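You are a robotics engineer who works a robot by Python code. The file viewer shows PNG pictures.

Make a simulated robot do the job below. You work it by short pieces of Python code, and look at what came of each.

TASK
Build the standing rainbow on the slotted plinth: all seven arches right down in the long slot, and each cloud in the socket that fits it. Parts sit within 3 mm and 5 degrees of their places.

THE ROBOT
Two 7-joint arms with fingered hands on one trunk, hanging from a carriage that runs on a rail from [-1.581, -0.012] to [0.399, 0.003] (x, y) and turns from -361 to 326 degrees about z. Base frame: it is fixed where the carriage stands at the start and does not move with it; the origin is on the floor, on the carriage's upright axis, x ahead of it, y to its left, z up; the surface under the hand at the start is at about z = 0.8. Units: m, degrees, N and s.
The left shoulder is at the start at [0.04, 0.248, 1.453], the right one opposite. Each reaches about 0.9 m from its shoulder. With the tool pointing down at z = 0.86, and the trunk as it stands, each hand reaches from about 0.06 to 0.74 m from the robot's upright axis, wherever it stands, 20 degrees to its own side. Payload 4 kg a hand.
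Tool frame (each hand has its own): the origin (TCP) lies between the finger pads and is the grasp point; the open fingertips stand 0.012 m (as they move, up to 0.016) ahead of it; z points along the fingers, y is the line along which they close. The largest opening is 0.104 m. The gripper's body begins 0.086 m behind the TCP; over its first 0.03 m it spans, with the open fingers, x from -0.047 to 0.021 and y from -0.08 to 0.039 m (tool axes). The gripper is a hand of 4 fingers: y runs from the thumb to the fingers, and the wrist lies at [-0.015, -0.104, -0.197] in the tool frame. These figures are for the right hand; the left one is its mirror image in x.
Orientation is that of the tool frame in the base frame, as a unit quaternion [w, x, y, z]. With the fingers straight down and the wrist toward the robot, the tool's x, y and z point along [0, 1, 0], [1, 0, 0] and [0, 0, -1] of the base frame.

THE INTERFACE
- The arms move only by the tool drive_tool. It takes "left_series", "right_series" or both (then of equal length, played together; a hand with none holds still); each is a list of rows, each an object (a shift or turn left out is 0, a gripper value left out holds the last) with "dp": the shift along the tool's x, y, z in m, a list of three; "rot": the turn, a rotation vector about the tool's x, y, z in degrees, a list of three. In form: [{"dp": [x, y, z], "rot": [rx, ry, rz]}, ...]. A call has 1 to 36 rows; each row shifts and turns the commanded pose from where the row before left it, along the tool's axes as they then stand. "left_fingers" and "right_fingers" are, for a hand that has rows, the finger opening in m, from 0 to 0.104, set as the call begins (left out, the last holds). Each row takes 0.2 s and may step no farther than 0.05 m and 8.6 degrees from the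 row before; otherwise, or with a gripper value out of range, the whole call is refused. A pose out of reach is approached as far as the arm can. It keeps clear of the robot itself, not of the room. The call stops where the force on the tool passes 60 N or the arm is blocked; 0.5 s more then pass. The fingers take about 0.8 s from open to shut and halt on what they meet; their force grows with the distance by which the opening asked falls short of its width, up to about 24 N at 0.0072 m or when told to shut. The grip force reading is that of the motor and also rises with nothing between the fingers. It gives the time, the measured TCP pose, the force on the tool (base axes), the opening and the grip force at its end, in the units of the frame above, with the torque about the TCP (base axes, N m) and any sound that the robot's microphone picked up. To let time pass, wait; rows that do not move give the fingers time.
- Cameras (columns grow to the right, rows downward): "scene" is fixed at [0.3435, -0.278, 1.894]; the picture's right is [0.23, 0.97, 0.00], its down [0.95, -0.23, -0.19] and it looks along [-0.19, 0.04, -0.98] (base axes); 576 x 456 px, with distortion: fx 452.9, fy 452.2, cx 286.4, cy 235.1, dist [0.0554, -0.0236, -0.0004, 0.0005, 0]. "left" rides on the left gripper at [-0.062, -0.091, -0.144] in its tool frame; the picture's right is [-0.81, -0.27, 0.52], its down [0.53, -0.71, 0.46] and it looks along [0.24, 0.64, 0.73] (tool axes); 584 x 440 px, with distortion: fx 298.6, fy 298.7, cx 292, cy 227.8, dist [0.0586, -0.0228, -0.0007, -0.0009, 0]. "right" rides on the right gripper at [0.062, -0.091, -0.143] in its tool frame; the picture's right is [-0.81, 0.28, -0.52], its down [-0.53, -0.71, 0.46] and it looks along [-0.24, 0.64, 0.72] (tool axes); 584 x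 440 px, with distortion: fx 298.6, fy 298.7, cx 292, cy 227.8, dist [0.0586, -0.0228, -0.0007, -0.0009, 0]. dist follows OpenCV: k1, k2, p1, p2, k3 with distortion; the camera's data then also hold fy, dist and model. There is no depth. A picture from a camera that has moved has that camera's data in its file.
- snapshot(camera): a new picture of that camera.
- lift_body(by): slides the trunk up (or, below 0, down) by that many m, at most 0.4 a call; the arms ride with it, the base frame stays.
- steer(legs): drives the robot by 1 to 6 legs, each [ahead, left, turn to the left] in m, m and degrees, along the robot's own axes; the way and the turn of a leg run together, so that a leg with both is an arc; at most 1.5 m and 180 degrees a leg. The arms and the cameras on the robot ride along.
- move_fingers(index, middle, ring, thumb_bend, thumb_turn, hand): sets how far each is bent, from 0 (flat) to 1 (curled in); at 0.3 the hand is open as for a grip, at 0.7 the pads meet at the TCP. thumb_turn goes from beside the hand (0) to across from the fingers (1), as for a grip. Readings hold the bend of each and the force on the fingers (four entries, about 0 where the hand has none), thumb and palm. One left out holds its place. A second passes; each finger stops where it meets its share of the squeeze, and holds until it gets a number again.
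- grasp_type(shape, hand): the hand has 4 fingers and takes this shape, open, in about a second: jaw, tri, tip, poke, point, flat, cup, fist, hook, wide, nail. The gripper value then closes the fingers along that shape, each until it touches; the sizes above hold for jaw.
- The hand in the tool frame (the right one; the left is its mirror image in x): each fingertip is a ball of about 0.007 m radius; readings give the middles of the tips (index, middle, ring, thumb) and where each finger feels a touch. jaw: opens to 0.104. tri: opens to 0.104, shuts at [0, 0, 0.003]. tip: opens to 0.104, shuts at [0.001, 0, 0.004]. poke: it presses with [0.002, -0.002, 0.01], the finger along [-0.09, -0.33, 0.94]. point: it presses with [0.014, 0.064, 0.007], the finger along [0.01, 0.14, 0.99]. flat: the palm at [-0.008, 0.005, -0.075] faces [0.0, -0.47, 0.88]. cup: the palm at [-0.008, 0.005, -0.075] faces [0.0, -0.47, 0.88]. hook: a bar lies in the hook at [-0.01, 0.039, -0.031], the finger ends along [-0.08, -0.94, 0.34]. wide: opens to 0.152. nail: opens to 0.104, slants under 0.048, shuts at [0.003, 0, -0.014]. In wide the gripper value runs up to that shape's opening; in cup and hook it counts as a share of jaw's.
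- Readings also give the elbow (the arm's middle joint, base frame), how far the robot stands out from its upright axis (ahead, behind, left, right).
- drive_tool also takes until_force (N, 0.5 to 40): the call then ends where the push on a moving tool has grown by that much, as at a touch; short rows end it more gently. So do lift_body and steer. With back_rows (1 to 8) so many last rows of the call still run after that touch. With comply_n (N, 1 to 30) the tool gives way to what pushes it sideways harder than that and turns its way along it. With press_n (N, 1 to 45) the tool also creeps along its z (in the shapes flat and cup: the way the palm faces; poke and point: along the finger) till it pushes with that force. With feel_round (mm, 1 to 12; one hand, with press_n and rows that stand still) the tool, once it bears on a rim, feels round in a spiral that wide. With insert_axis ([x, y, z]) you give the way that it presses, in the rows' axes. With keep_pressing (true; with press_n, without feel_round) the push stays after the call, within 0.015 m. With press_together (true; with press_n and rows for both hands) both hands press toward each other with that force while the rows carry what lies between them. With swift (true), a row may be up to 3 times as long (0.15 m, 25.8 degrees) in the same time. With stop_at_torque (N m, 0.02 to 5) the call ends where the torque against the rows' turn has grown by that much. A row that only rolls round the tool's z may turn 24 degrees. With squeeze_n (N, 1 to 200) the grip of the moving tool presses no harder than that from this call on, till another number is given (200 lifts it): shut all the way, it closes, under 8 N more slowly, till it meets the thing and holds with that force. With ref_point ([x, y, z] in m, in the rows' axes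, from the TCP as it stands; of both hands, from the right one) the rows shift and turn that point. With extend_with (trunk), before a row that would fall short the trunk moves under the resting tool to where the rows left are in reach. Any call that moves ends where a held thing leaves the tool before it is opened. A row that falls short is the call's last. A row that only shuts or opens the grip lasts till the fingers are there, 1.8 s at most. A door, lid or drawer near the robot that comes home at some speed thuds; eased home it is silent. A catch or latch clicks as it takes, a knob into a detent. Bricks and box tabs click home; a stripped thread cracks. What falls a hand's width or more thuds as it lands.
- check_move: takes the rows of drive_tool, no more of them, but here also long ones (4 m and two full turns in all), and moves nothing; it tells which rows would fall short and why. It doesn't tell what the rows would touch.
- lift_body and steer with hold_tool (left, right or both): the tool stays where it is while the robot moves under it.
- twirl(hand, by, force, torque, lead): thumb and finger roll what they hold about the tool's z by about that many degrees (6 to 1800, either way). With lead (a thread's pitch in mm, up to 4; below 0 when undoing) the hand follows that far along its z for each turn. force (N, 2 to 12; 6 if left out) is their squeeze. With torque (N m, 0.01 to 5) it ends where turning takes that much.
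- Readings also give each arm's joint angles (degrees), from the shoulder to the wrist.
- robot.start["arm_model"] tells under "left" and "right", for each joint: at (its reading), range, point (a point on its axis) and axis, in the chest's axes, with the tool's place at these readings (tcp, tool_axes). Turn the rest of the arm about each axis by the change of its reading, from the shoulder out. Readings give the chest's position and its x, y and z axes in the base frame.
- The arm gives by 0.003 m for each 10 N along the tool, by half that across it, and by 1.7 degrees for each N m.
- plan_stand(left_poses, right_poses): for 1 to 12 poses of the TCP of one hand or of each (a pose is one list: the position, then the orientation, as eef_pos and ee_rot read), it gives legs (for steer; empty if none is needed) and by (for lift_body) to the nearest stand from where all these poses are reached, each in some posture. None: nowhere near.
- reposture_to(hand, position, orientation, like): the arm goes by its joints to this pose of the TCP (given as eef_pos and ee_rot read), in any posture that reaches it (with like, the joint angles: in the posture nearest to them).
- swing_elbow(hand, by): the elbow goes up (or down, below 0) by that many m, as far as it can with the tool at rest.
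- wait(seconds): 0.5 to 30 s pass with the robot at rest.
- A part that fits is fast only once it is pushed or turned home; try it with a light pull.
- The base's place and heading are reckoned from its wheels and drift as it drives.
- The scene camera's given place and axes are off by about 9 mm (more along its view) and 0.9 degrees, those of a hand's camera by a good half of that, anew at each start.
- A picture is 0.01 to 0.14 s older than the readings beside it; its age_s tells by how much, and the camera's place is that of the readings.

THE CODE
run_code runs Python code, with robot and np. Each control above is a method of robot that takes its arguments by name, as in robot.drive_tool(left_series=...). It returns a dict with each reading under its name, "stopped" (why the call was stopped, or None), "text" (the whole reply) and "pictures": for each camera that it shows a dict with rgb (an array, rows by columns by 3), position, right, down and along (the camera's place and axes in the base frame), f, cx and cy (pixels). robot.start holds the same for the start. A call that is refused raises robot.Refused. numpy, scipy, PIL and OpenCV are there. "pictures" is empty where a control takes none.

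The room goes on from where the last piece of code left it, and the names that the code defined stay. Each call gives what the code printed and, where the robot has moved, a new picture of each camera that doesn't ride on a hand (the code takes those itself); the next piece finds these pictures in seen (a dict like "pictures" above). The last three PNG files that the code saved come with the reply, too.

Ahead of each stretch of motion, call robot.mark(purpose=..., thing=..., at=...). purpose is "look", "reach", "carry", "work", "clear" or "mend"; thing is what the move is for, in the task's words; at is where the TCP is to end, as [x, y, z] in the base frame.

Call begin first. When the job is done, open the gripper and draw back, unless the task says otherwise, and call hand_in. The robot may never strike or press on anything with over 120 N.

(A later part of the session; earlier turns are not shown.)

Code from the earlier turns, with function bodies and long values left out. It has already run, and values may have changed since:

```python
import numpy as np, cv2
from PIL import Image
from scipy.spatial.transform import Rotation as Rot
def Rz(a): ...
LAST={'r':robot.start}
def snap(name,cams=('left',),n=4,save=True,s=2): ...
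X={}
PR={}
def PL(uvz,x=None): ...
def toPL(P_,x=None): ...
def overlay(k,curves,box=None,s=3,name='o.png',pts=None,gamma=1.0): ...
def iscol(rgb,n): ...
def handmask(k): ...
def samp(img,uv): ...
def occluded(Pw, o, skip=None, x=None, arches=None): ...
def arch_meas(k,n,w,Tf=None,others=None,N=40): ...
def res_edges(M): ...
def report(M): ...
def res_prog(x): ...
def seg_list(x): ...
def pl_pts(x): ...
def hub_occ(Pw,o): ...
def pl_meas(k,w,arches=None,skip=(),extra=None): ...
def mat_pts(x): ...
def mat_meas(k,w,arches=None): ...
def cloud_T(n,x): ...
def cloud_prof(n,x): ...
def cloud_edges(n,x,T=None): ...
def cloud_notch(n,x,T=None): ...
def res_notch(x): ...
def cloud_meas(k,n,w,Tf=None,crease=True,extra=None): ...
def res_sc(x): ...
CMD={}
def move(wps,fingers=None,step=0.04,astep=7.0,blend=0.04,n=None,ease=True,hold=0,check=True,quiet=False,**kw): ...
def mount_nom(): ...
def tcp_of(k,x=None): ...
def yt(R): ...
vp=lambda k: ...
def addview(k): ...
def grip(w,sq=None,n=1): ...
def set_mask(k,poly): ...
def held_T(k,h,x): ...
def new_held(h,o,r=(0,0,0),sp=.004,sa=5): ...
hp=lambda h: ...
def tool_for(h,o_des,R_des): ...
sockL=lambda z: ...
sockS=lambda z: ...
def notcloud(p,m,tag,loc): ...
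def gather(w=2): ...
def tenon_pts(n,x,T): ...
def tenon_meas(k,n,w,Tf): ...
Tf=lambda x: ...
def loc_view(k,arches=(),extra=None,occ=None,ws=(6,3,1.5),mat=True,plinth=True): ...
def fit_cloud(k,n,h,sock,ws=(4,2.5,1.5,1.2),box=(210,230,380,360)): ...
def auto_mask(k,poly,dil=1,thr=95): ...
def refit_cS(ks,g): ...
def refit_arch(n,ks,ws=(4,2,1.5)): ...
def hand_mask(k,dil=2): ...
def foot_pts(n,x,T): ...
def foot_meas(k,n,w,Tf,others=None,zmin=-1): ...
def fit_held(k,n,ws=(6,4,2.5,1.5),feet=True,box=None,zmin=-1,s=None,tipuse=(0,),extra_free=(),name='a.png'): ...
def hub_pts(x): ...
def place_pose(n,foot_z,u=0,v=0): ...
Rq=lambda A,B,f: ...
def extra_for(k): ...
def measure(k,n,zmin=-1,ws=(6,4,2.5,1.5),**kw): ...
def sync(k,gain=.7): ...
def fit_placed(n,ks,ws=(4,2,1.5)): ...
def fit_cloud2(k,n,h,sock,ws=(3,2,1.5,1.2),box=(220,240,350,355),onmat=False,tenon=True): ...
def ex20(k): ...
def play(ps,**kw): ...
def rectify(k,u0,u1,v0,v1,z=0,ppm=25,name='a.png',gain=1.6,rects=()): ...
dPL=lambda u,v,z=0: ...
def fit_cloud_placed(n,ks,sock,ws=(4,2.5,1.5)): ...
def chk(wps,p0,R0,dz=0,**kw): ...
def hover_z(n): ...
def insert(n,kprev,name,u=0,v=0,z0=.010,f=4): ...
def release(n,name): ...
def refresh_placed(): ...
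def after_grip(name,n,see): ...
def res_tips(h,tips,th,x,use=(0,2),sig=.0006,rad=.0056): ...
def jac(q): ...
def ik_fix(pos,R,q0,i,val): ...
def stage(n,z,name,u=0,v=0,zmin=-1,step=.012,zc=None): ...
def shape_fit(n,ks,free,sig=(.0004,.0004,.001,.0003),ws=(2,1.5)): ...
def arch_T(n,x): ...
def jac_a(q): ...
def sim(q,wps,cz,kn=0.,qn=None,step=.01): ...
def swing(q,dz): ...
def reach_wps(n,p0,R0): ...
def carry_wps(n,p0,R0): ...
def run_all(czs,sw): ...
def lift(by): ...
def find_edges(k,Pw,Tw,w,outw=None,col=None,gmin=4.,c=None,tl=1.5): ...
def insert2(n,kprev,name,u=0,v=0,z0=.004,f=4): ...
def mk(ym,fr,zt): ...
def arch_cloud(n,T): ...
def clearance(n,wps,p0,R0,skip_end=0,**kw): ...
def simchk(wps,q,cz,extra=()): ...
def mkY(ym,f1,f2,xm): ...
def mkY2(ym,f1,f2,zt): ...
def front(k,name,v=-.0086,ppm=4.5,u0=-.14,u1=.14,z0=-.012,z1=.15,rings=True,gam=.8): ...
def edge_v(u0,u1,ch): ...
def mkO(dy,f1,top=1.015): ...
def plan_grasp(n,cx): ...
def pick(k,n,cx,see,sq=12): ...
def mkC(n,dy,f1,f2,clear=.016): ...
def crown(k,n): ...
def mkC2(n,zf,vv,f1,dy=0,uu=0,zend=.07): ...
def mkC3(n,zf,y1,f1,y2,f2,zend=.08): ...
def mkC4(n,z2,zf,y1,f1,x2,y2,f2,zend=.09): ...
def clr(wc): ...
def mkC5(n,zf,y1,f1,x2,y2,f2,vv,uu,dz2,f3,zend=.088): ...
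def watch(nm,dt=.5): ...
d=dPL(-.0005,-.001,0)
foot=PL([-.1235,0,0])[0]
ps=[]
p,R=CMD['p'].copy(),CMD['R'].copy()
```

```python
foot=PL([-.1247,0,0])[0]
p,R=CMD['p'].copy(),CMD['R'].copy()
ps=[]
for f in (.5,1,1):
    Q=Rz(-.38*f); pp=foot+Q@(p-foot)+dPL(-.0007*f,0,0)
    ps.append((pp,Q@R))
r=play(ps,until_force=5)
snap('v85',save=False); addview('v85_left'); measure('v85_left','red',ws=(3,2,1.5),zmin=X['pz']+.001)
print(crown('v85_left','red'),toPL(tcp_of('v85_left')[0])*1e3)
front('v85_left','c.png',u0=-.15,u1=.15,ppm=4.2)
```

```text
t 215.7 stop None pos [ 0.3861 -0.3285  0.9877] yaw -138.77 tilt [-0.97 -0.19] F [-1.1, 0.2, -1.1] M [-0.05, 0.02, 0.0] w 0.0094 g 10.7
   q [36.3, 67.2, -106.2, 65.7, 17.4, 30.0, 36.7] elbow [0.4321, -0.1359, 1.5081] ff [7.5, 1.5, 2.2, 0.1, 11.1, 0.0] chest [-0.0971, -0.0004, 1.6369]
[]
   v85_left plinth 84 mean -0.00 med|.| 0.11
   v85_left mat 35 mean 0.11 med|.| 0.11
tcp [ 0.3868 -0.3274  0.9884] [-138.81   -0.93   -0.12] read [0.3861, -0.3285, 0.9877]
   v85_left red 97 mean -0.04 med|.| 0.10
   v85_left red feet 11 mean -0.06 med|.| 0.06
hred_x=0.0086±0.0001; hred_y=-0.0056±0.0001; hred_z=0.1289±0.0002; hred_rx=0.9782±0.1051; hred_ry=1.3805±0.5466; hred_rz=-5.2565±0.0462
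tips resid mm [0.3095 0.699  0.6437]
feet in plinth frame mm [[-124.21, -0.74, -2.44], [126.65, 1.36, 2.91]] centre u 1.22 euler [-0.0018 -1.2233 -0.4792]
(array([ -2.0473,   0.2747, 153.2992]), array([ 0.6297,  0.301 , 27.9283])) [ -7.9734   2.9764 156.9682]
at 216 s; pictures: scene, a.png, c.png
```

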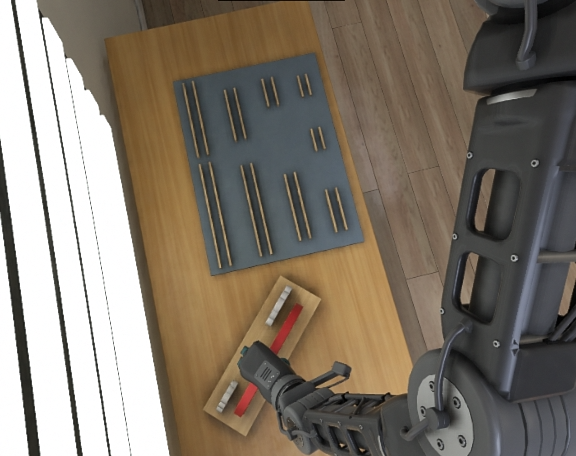

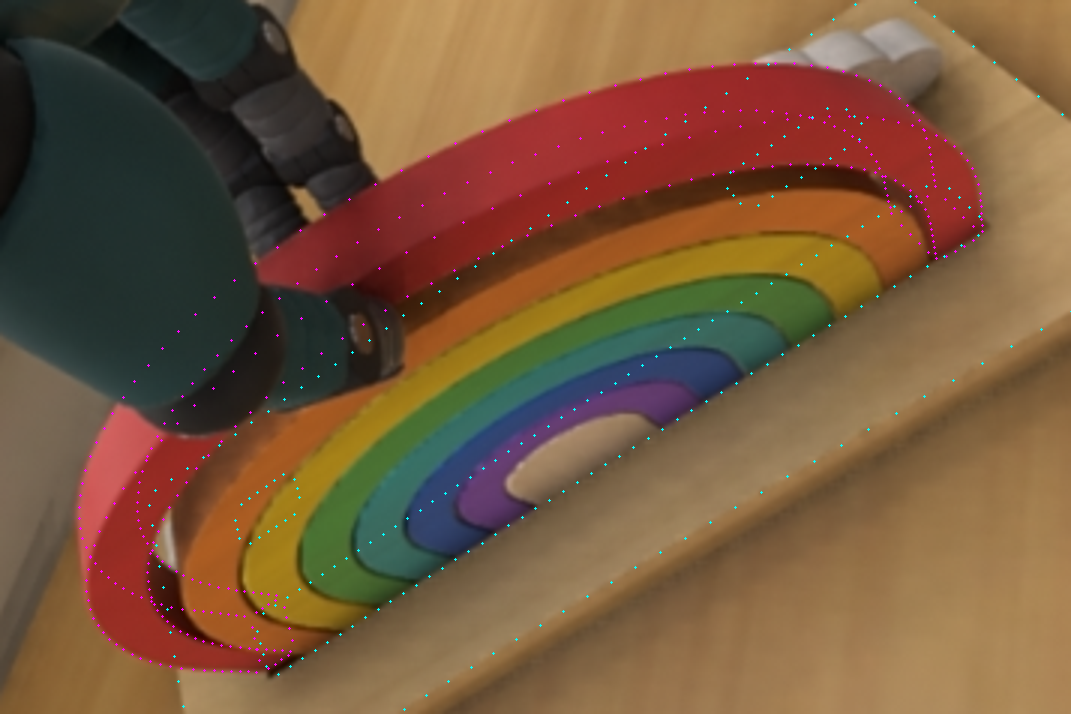

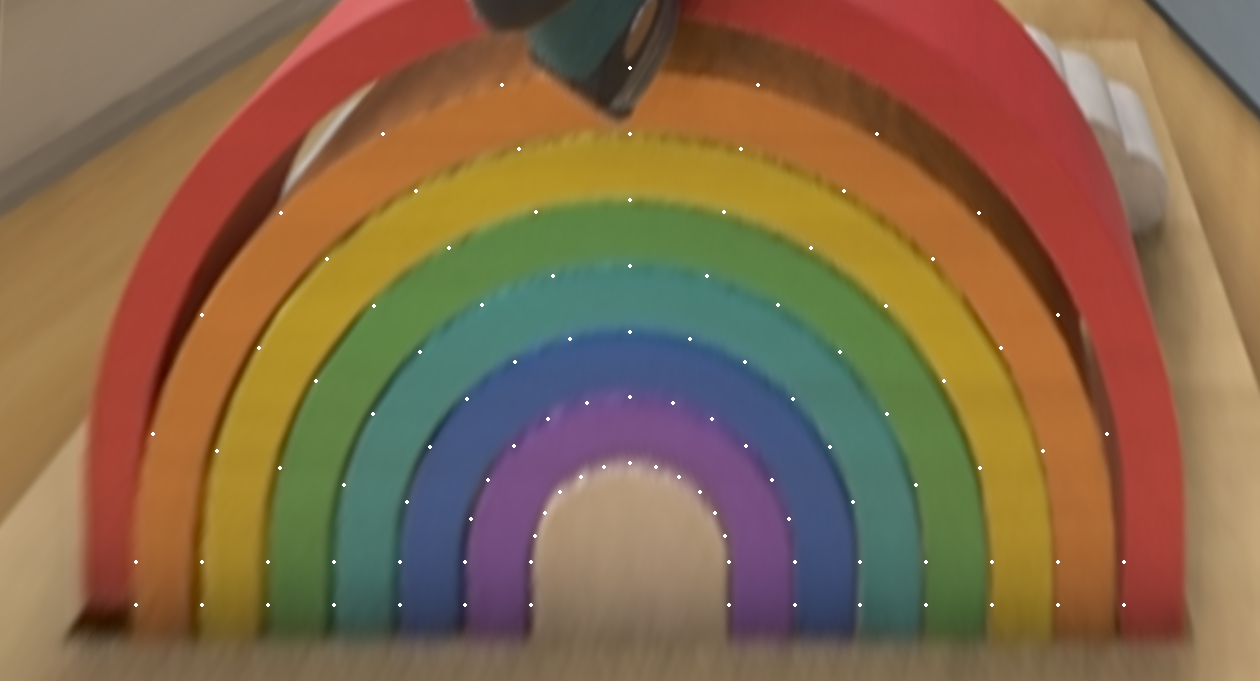

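```python
p,R=CMD['p'].copy(),CMD['R'].copy(); print(toPL(p)*1e3,yt(R))
yp=Rz(X['pa'])@np.array([0,1.,0])
seq=[ # u, v, z, yaw, roll
 (-8.8,2.9,156.9,.40,0),(-8.8,2.7,156.9,.68,0),(-8.6,2.7,156.6,.72,.15),(-8.3,2.65,156.1,.78,.35),(-7.9,2.6,155.6,.85,.55),(-7.6,2.55,155.1,.90,.72),(-7.3,2.5,154.6,.92,.85)]
ps=[(PL(np.array(s[:3])*1e-3)[0],Rz(s[3])@Rot.from_rotvec(np.radians(s[4])*yp).as_matrix()@R) for s in seq]
r=play(ps,until_force=4)
X['hred_ry']=.9; PR['hred_ry']=(.9,1.0)
snap('v86',save=False); addview('v86_left'); measure('v86_left','red',ws=(3,2,1.5),zmin=X['pz']+.001)
print(crown('v86_left','red'),toPL(tcp_of('v86_left')[0])*1e3)
front('v86_left','c.png',u0=-.15,u1=.15,ppm=4.2)
```

```text
[ -8.7878   3.5622 156.9432] [-139.08   -1.01   -0.34]
t 218.0 stop stopped in row 7 (left hand): the force on the tool changed by as much as was asked; the commanded pose now lies on the row's line, as far along as the tool got pos [ 0.3861 -0.3287  0.985 ] yaw -138.40 tilt [-1.24 -1.08] F [-1.2, 0.7, 0.9] M [0.03, 0.0, -0.01] w 0.0095 g 11.2
   q [36.2, 66.3, -106.6, 64.1, 17.4, 31.3, 38.1] elbow [0.4351, -0.1384, 1.5026] ff [7.4, 1.5, 2.3, 0.0, 11.2, 0.0] chest [-0.0971, -0.0004, 1.6368]
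[]
   v86_left plinth 87 mean 0.00 med|.| 0.09
   v86_left mat 35 mean 0.08 med|.| 0.12
tcp [ 0.3861 -0.3274  0.9857] [-138.33   -1.22   -1.03] read [0.3861, -0.3287, 0.985]
   v86_left red 98 mean -0.02 med|.| 0.10
   v86_left red feet 10 mean -0.06 med|.| 0.18
hred_x=0.0108±0.0001; hred_y=-0.0064±0.0001; hred_z=0.1286±0.0002; hred_rx=1.2719±0.1041; hred_ry=1.5109±0.8066; hred_rz=-5.1329±0.0498
tips resid mm [0.1549 0.6987 0.6196]
feet in plinth frame mm [[-124.88, 0.19, -3.2], [126.05, 0.79, -1.31]] centre u 0.59 euler [ 0.0793 -0.4333 -0.1385]
(array([ -0.5709,   0.699 , 150.8399]), array([ 0.3779,  0.5276, 25.4441])) [ -8.4311   3.4314 154.2777]
at 218 s; pictures: scene, a.png, c.png
```

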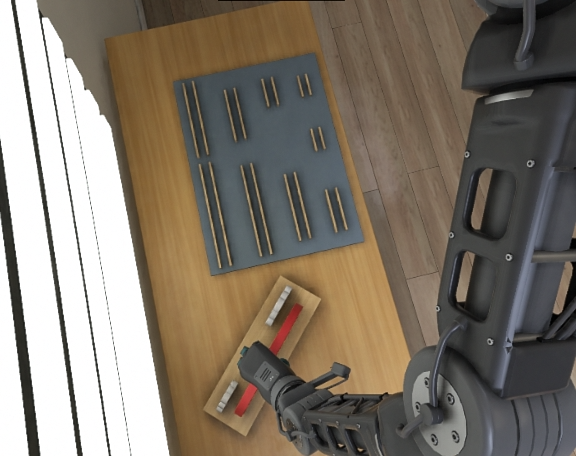

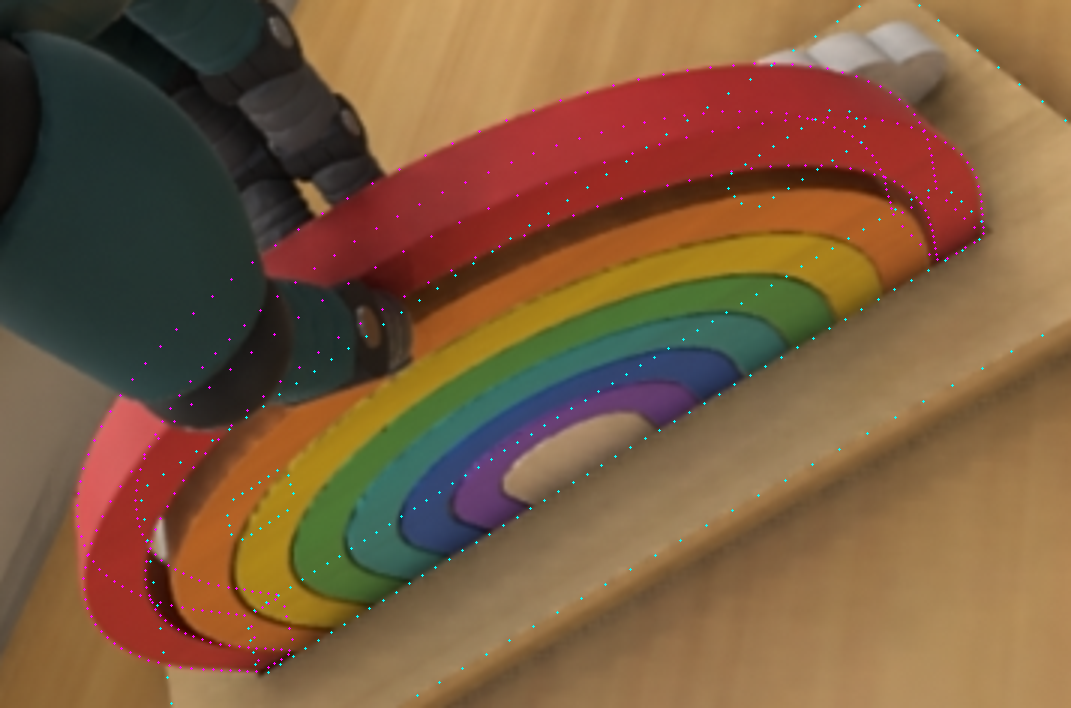

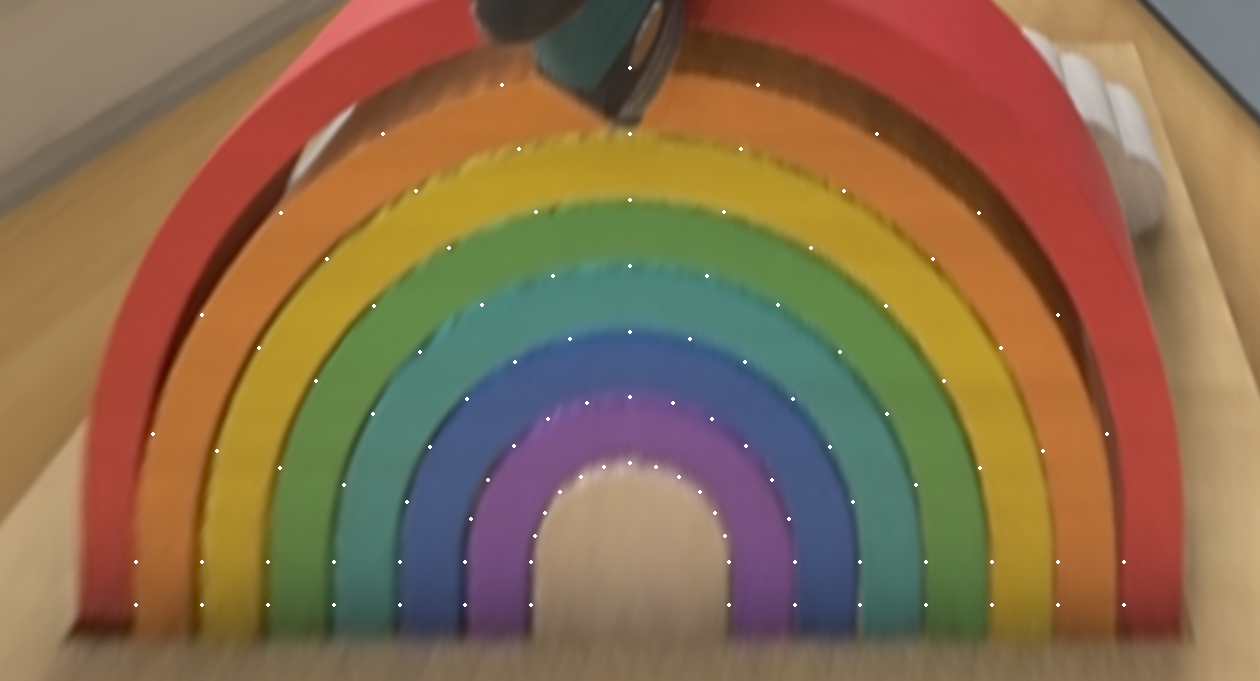

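```python
foot=PL([-.100,0,0])[0]
p,R=CMD['p'].copy(),CMD['R'].copy()
ps=[]
for f in (.4,.8,1,1):
    Q=Rz(.95*f); pp=foot+Q@(p-foot)+np.array([0,0,.0003*min(1,2.5*f)])
    ps.append((pp,Q@R))
print(toPL(p)*1e3,toPL(ps[-1][0])*1e3)
r=play(ps,until_force=6)
snap('v87',save=False); addview('v87_left'); measure('v87_left','red',ws=(3,2,1.5),zmin=X['pz']+.001)
print(crown('v87_left','red'),toPL(tcp_of('v87_left')[0])*1e3)
front('v87_left','c.png',u0=-.15,u1=.15,ppm=4.2)
```

```text
[ -7.5707   4.41   153.5632] [ -7.5103   2.8769 153.8632]
t 219.0 stop None pos [ 0.3882 -0.3285  0.9861] yaw -137.27 tilt [-1.12 -1.13] F [-0.1, 0.7, -0.3] M [0.02, 0.0, -0.03] w 0.0095 g 10.8
   q [35.7, 66.7, -106.0, 64.5, 18.2, 30.8, 37.9] elbow [0.4345, -0.134, 1.5064] ff [7.3, 1.4, 2.8, 0.1, 11.4, 0.0] chest [-0.0971, -0.0003, 1.6369]
[]
   v87_left plinth 86 mean 0.01 med|.| 0.11
   v87_left mat 34 mean 0.09 med|.| 0.09
tcp [ 0.3877 -0.3268  0.9862] [-137.33   -1.17   -1.04] read [0.3882, -0.3285, 0.9861]
   v87_left red 98 mean -0.03 med|.| 0.08
   v87_left red feet 10 mean -0.11 med|.| 0.28
hred_x=0.0103±0.0001; hred_y=-0.0057±0.0001; hred_z=0.1285±0.0002; hred_rx=0.9568±0.1018; hred_ry=1.8615±0.8207; hred_rz=-4.4892±0.0482
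tips resid mm [0.2776 0.7235 0.5578]
feet in plinth frame mm [[-124.6, 0.09, -3.41], [126.31, -0.87, -0.03]] centre u 0.86 euler [-0.2034 -0.7705  0.2209]
(array([ -1.2034,  -0.926 , 151.3633]), array([ 0.4845, -0.4872, 25.9759])) [ -7.7095   1.9452 154.7706]
at 219 s; pictures: scene, a.png, c.png
```

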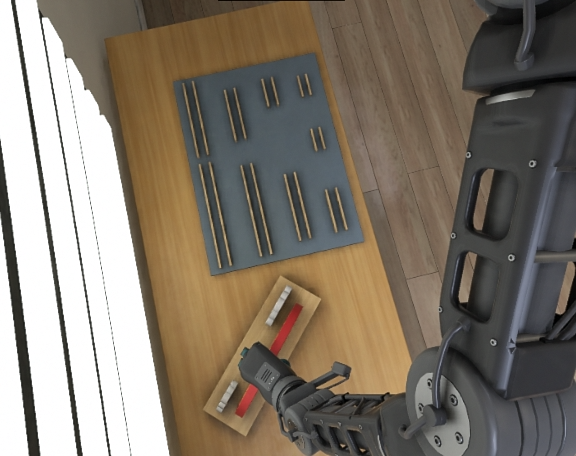

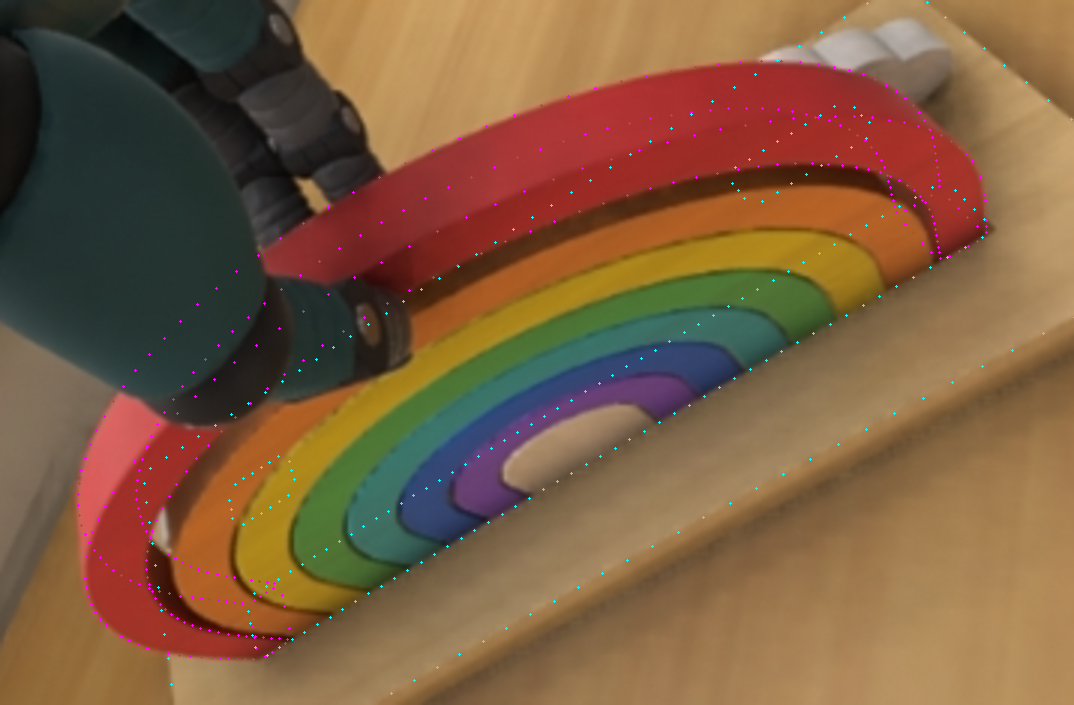

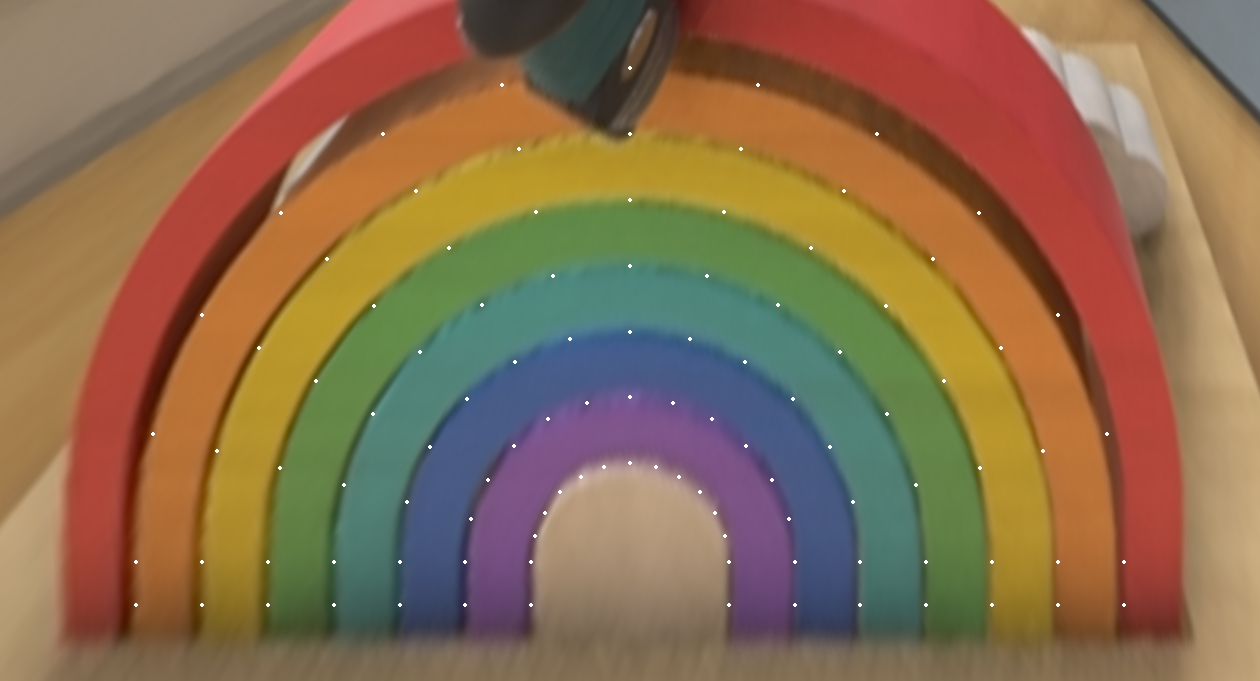

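```python
ims=[]
for k in ('v81_left','v84_left','v85_left','v86_left','v87_left'):
    front(k,'t.png',v=-.0095,ppm=14,u0=.112,u1=.146,z0=-.008,z1=.016,rings=False)
    from PIL import ImageDraw
    im=Image.open('t.png').copy(); d=ImageDraw.Draw(im)
    x=(.146-.1337)*14e3; y=.016*14e3
    d.line([x,y+20,x,y+60],fill=(0,255,255)); d.line([20,y,80,y],fill=(0,255,255)); d.text((5,5),k,fill=(255,255,255))
    ims.append(np.array(im))
blank=np.zeros_like(ims[0])
Image.fromarray(np.vstack([np.hstack(ims[:3]),np.hstack(ims[3:]+[blank])])).save('z.png')
import os; os.remove('t.png')
print(LAST['r']['left_force'],LAST['r']['left_mean force'],LAST['r']['left_moment'])
```

```text
Traceback (most recent call last):
  File "code134", line 12, in <module>
    print(LAST['r']['left_force'],LAST['r']['left_mean force'],LAST['r']['left_moment'])
                                  ~~~~~~~~~^^^^^^^^^^^^^^^^^^^
KeyError: 'left_mean force'
at 219 s; pictures: z.png
```

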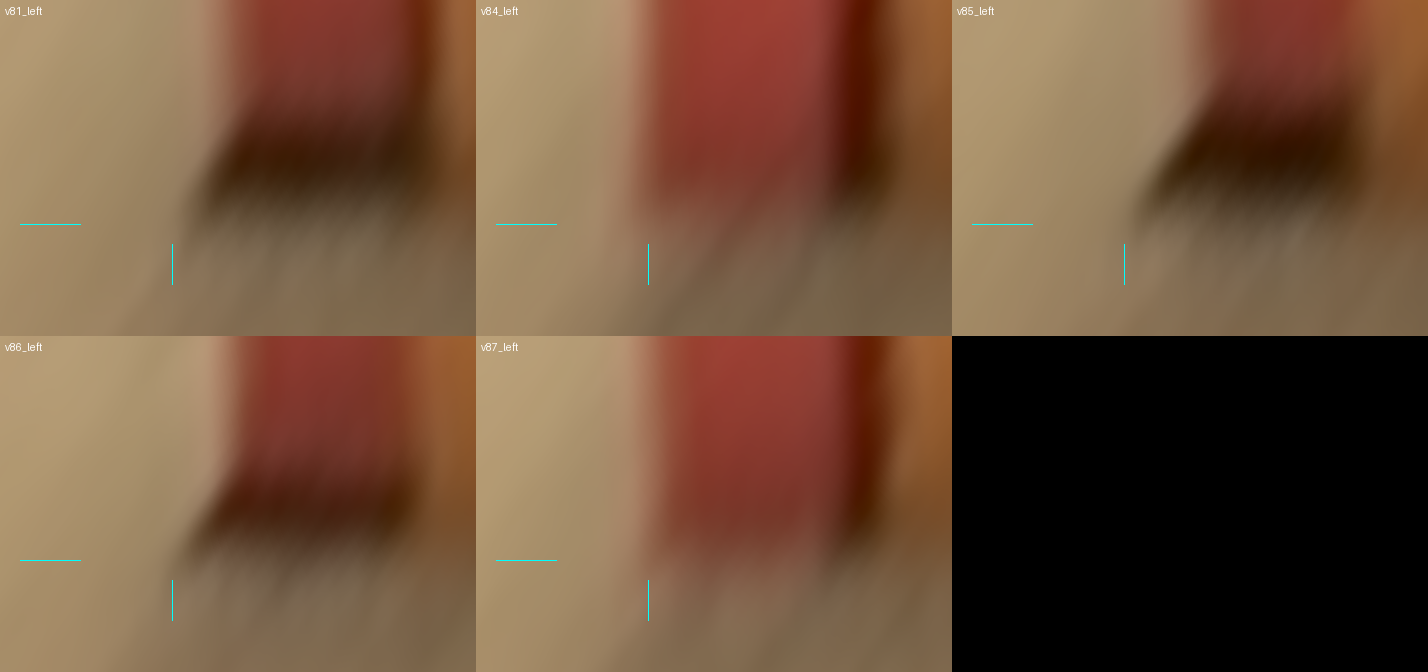

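```python
p,R=CMD['p'].copy(),CMD['R'].copy()
seq=[ # du, dv, dz, yaw, roll
 (-.6,.3,0,-.4,0),(-1.2,.6,0,-.8,0),(-1.5,.7,0,-.9,.15),(-1.5,.7,-.4,-.9,.3),(-1.4,.7,-1.0,-.9,.4),(-1.3,.7,-1.5,-.9,.45)]
ps=[(p+dPL(*(np.array(s[:3])*1e-3)),Rz(s[3])@Rot.from_rotvec(np.radians(s[4])*yp).as_matrix()@R) for s in seq]
r=play(ps,until_force=5)
snap('v88',save=False); addview('v88_left'); measure('v88_left','red',ws=(3,2,1.5),zmin=X['pz']+.001)
print(crown('v88_left','red'),toPL(tcp_of('v88_left')[0])*1e3)
front('v88_left','c.png',u0=-.15,u1=.15,ppm=4.2)
```

```text
t 220.5 stop None pos [ 0.3854 -0.3267  0.984 ] yaw -137.79 tilt [-1.19 -0.98] F [-0.1, 0.7, 1.0] M [0.02, -0.03, -0.01] w 0.0095 g 11.2
   q [35.6, 66.3, -106.0, 64.3, 17.9, 30.9, 37.7] elbow [0.435, -0.1352, 1.5032] ff [7.3, 1.5, 2.4, 0.0, 11.4, 0.0] chest [-0.0971, -0.0004, 1.6369]
[]
   v88_left plinth 87 mean 0.02 med|.| 0.08
   v88_left mat 35 mean 0.11 med|.| 0.14
tcp [ 0.3856 -0.3262  0.9846] [-137.88   -1.24   -1.07] read [0.3854, -0.3267, 0.984]
   v88_left red 100 mean -0.01 med|.| 0.09
   v88_left red feet 10 mean -0.07 med|.| 0.12
hred_x=0.0119±0.0001; hred_y=-0.0068±0.0001; hred_z=0.1285±0.0002; hred_rx=1.4435±0.1026; hred_ry=2.1113±0.8115; hred_rz=-4.9971±0.0494
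tips resid mm [0.1462 0.6689 0.5682]
feet in plinth frame mm [[-124.8, -0.06, -5.5], [126.1, -0.83, -1.12]] centre u 0.65 euler [ 0.2117 -1.0013  0.1771]
(array([ -2.0236,   0.1292, 149.7638]), array([ 0.1663, -0.3409, 24.3843])) [ -9.6346   2.8874 153.1787]
at 221 s; pictures: scene, a.png, c.png
```

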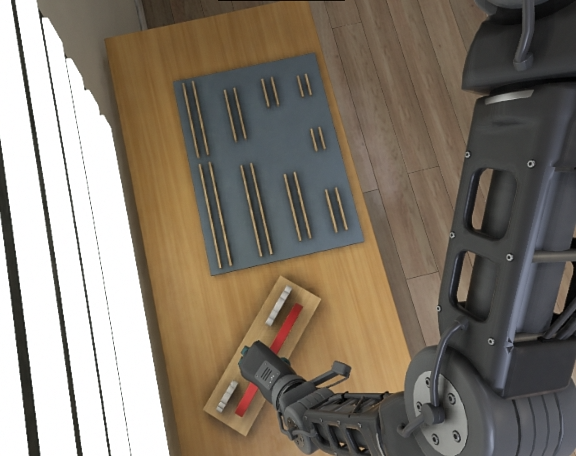

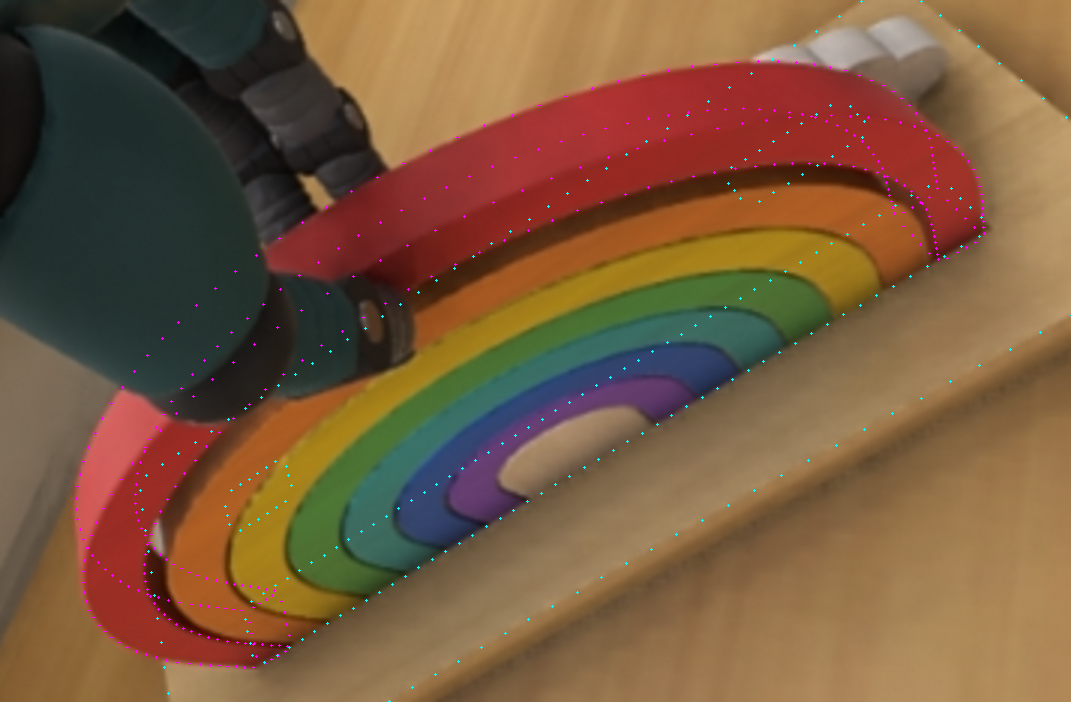

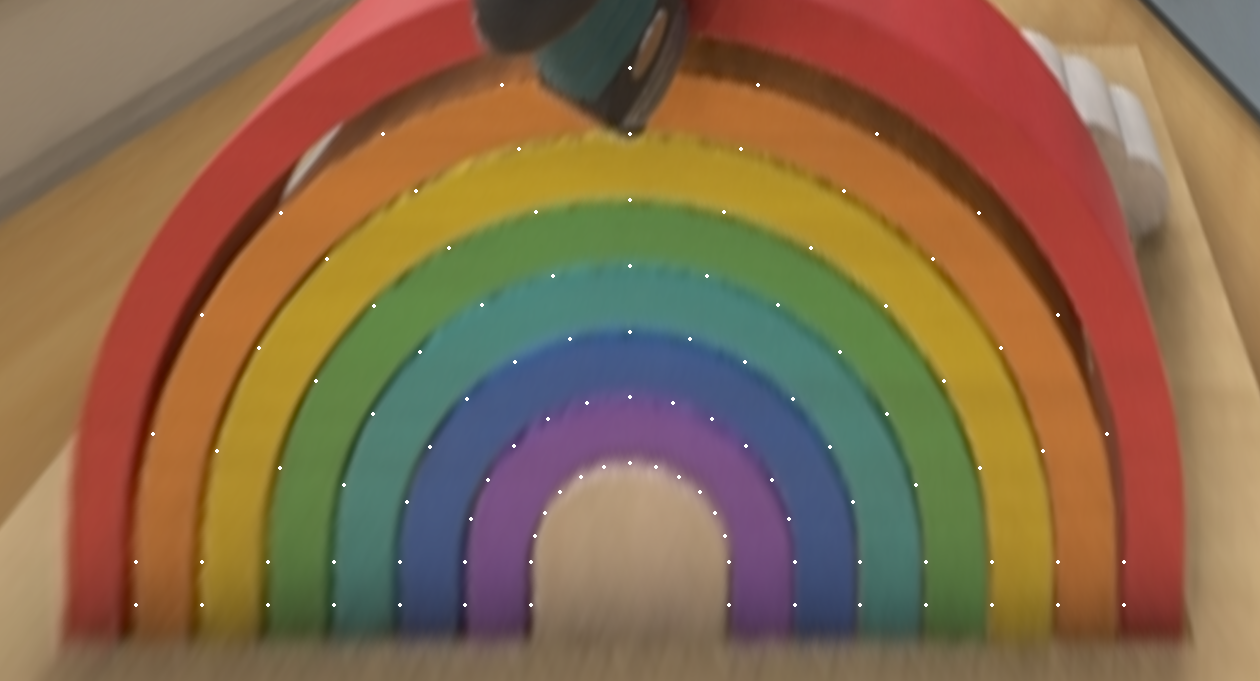

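```python
p,R=CMD['p'].copy(),CMD['R'].copy()
seq=[ # du, dv, dz, yaw, roll
 (-1.0,0,.2,-.1,0),(-2.0,0,.3,-.2,.15),(-2.5,0,.3,-.25,.35),(-2.5,0,.3,-.25,.5)]
ps=[(p+dPL(*(np.array(s[:3])*1e-3)),Rz(s[3])@Rot.from_rotvec(np.radians(s[4])*yp).as_matrix()@R) for s in seq]
r=play(ps,until_force=6)
snap('v89',save=False); addview('v89_left'); measure('v89_left','red',ws=(3,2,1.5),zmin=X['pz']+.001)
print(crown('v89_left','red'),toPL(tcp_of('v89_left')[0])*1e3)
front('v89_left','c.png',u0=-.15,u1=.15,ppm=4.2)
```

```text
t 221.8 stop None pos [ 0.384  -0.326   0.9868] yaw -138.39 tilt [-1.31 -1.8 ] F [-0.1, -0.8, -0.3] M [-0.07, -0.03, -0.01] w 0.0095 g 10.7
   q [36.3, 66.4, -106.9, 64.1, 16.8, 32.0, 39.0] elbow [0.4323, -0.1373, 1.5066] ff [7.4, 1.5, 2.3, 0.0, 11.0, 0.1] chest [-0.097, -0.0004, 1.6368]
[]
   v89_left plinth 83 mean 0.00 med|.| 0.10
   v89_left mat 36 mean 0.10 med|.| 0.09
tcp [ 0.3855 -0.3248  0.9866] [-138.43   -1.28   -1.84] read [0.384, -0.326, 0.9868]
   v89_left red 100 mean -0.02 med|.| 0.10
   v89_left red feet 10 mean -0.02 med|.| 0.16
hred_x=0.0136±0.0001; hred_y=-0.0061±0.0001; hred_z=0.1285±0.0002; hred_rx=1.0228±0.1071; hred_ry=2.6104±0.7620; hred_rz=-5.3252±0.0484
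tips resid mm [0.1401 0.7142 0.6707]
feet in plinth frame mm [[-126.09, -0.39, -3.07], [124.83, -0.15, 0.0]] centre u -0.63 euler [-0.2007 -0.7    -0.0549]
(array([ -2.5011,  -0.8085, 151.5548]), array([-0.9696, -0.3677, 26.1654])) [-10.6721   1.9295 155.1841]
at 222 s; pictures: scene, a.png, c.png
```

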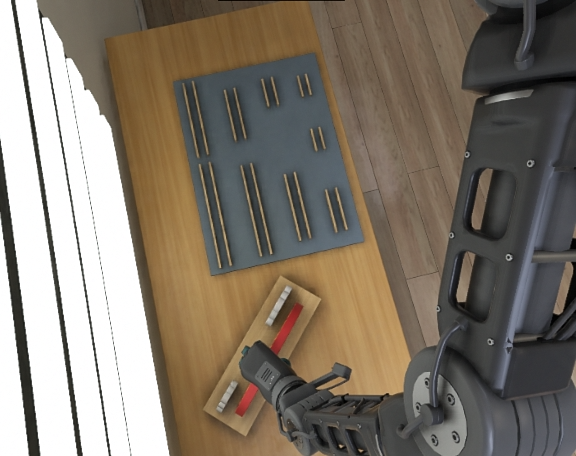

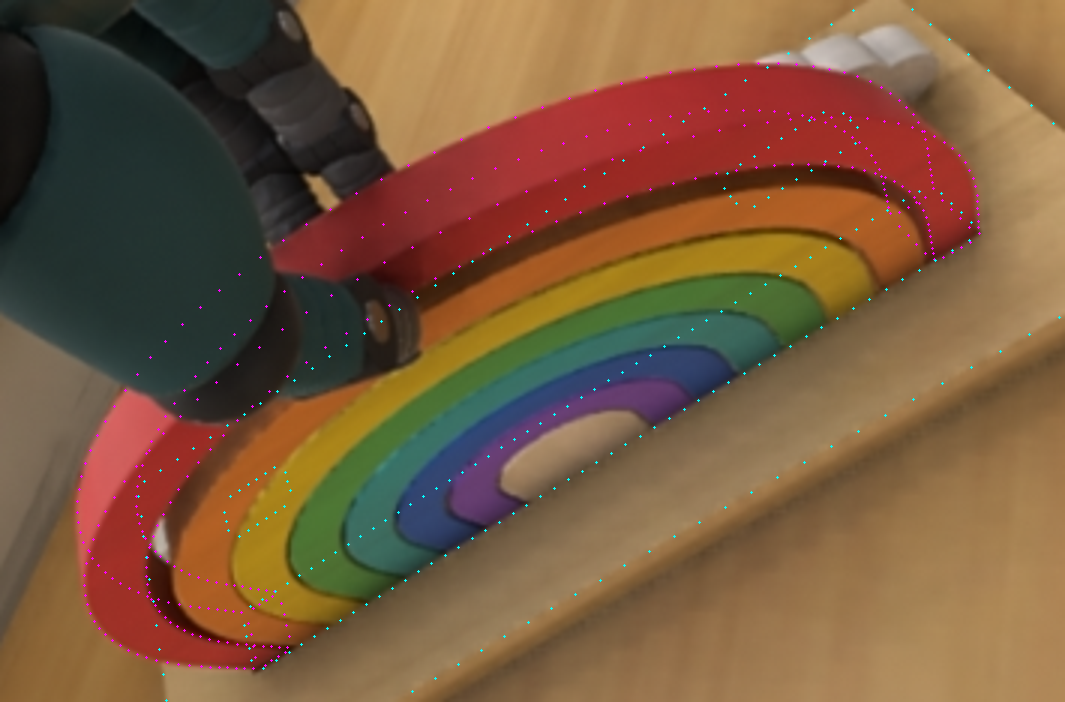

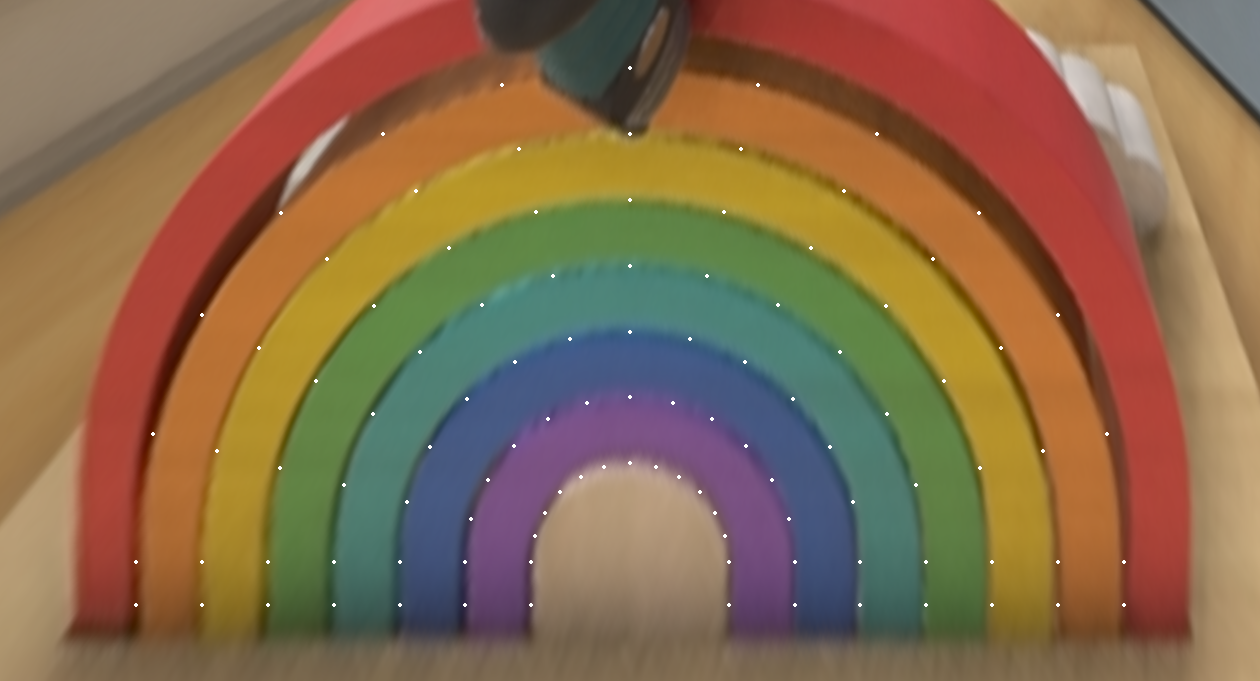

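```python
p,R=CMD['p'].copy(),CMD['R'].copy()
r=play([(p-[0,0,z],R) for z in (.0008,.0017,.0026,.0033)],until_force=4)
snap('v90',save=False); addview('v90_left'); measure('v90_left','red',ws=(3,2,1.5),zmin=X['pz']+.001)
print(crown('v90_left','red'),toPL(tcp_of('v90_left')[0])*1e3)
front('v90_left','c.png',u0=-.15,u1=.15,ppm=4.2)
```

```text
t 223.0 stop None pos [ 0.3863 -0.3235  0.9818] yaw -138.39 tilt [-1.3  -2.05] F [0.3, 0.1, -0.1] M [-0.08, -0.04, 0.0] w 0.0098 g 10.7
   q [35.7, 65.8, -106.6, 63.0, 17.2, 32.5, 38.7] elbow [0.432, -0.1379, 1.4993] ff [8.0, 1.6, 2.3, 0.0, 11.8, 0.0] chest [-0.097, -0.0004, 1.6369]
[]
   v90_left plinth 86 mean 0.00 med|.| 0.10
   v90_left mat 36 mean 0.08 med|.| 0.08
tcp [ 0.386  -0.3238  0.9831] [-138.4    -1.38   -2.01] read [0.3863, -0.3235, 0.9818]
   v90_left red 101 mean -0.04 med|.| 0.13
   v90_left red feet 8 mean -0.05 med|.| 0.11
hred_x=0.0144±0.0001; hred_y=-0.0054±0.0001; hred_z=0.1284±0.0002; hred_rx=0.6822±0.1056; hred_ry=2.9773±0.8844; hred_rz=-5.0776±0.0466
tips resid mm [0.1162 0.8064 0.7339]
feet in plinth frame mm [[-125.87, -0.73, -6.91], [125.03, 0.37, -3.05]] centre u -0.42 euler [-0.6473 -0.8812 -0.2526]
(array([ -2.7665,  -1.9216, 148.0894]), array([-0.8444, -0.4965, 22.7127])) [-10.9303   0.8995 151.6484]
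at 223 s; pictures: scene, a.png, c.png
```

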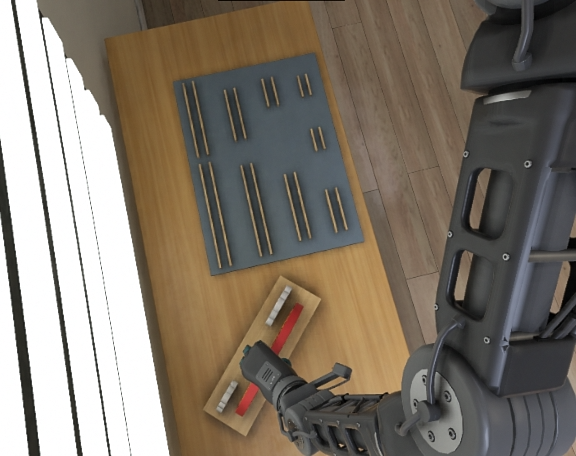

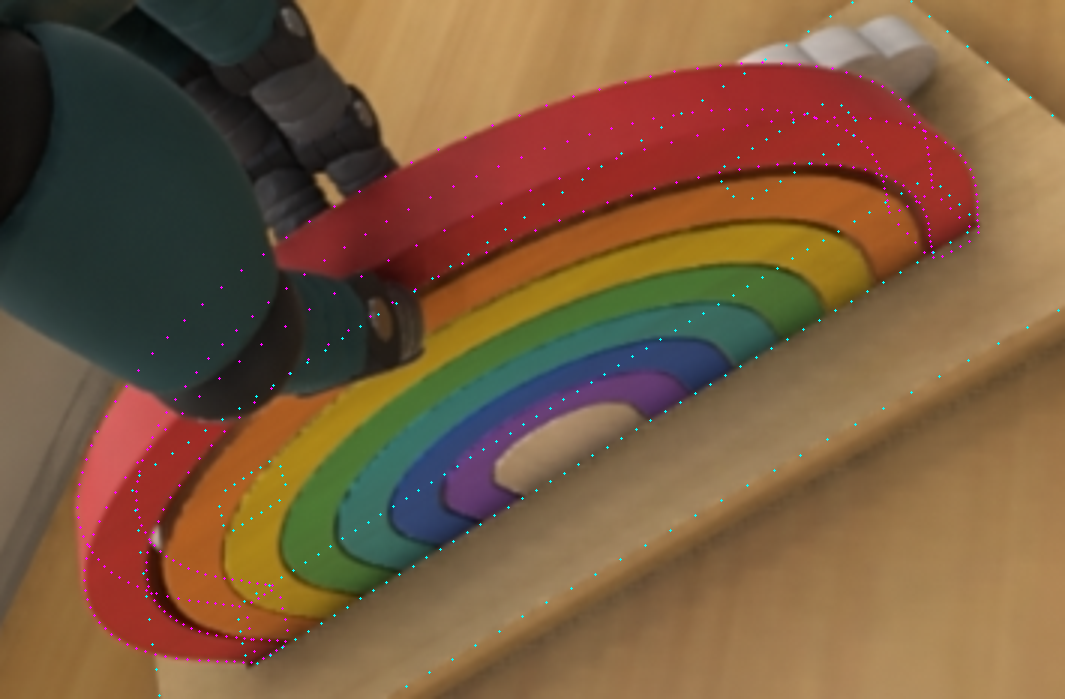

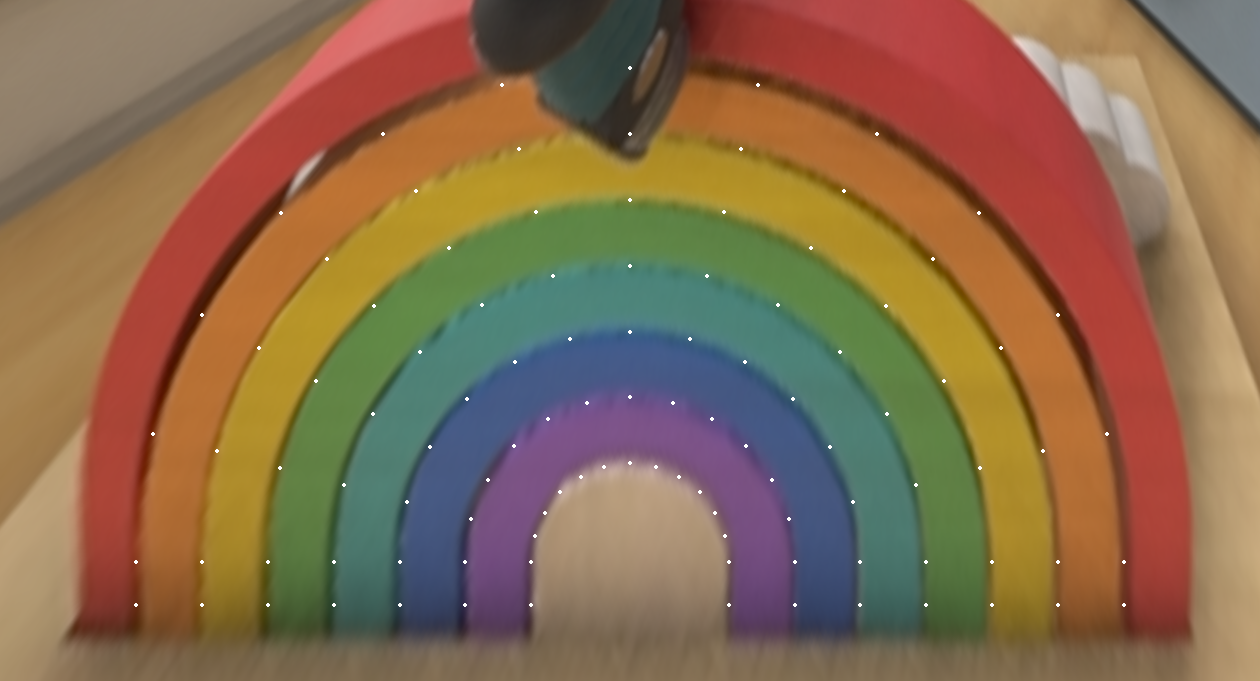

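```python
p,R=CMD['p'].copy(),CMD['R'].copy()
zs=[.0015,.003,.0045,.006,.0075,.009,.0105,.012]
ps=[(p+dPL(.0030*min(1,z/.006),.0016*min(1,z/.0045),0)-[0,0,z],R) for z in zs]
r=play(ps,until_force=4)
X['hred_ry']=2; PR['hred_ry']=(2,1.0)
snap('v91',save=False); addview('v91_left'); measure('v91_left','red',ws=(3,2,1.5),zmin=X['pz']+.002)
print(crown('v91_left','red'),toPL(tcp_of('v91_left')[0])*1e3)
front('v91_left','c.png',u0=-.15,u1=.15,z1=.165,ppm=4.2)
```

```text
t 224.9 stop stopped in row 7 (left hand): the force on the tool changed by as much as was asked; the commanded pose now lies on the row's line, as far along as the tool got pos [ 0.3864 -0.3283  0.9766] yaw -138.39 tilt [-1.3  -2.05] F [0.9, -1.1, 0.4] M [0.01, -0.03, 0.04] w 0.0099 g 11.0
   q [35.4, 64.1, -106.6, 60.4, 17.2, 33.4, 39.3] elbow [0.4305, -0.1463, 1.4925] ff [8.7, 1.5, 2.1, 0.0, 12.4, 0.0] chest [-0.0969, -0.0005, 1.6368]
[]
   v91_left plinth 87 mean -0.02 med|.| 0.10
   v91_left mat 35 mean 0.10 med|.| 0.09
tcp [ 0.3871 -0.328   0.9769] [-138.35   -1.29   -1.97] read [0.3864, -0.3283, 0.9766]
   v91_left red 90 mean 0.01 med|.| 0.16
   v91_left red feet 6 mean 0.82 med|.| 0.87
hred_x=0.0108±0.0001; hred_y=-0.0064±0.0002; hred_z=0.1287±0.0002; hred_rx=1.2506±0.1389; hred_ry=2.3629±0.9780; hred_rz=-5.2990±0.0648
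tips resid mm [0.0174 0.7339 0.6816]
feet in plinth frame mm [[-126.01, 0.36, -12.03], [124.92, 0.39, -10.57]] centre u -0.54 euler [ 0.0365 -0.3328 -0.0077]
(array([ -1.433 ,   0.4729, 141.8003]), array([-0.7045,  0.393 , 16.403 ])) [ -7.3409   3.2415 145.4649]
at 225 s; pictures: scene, a.png, c.png
```

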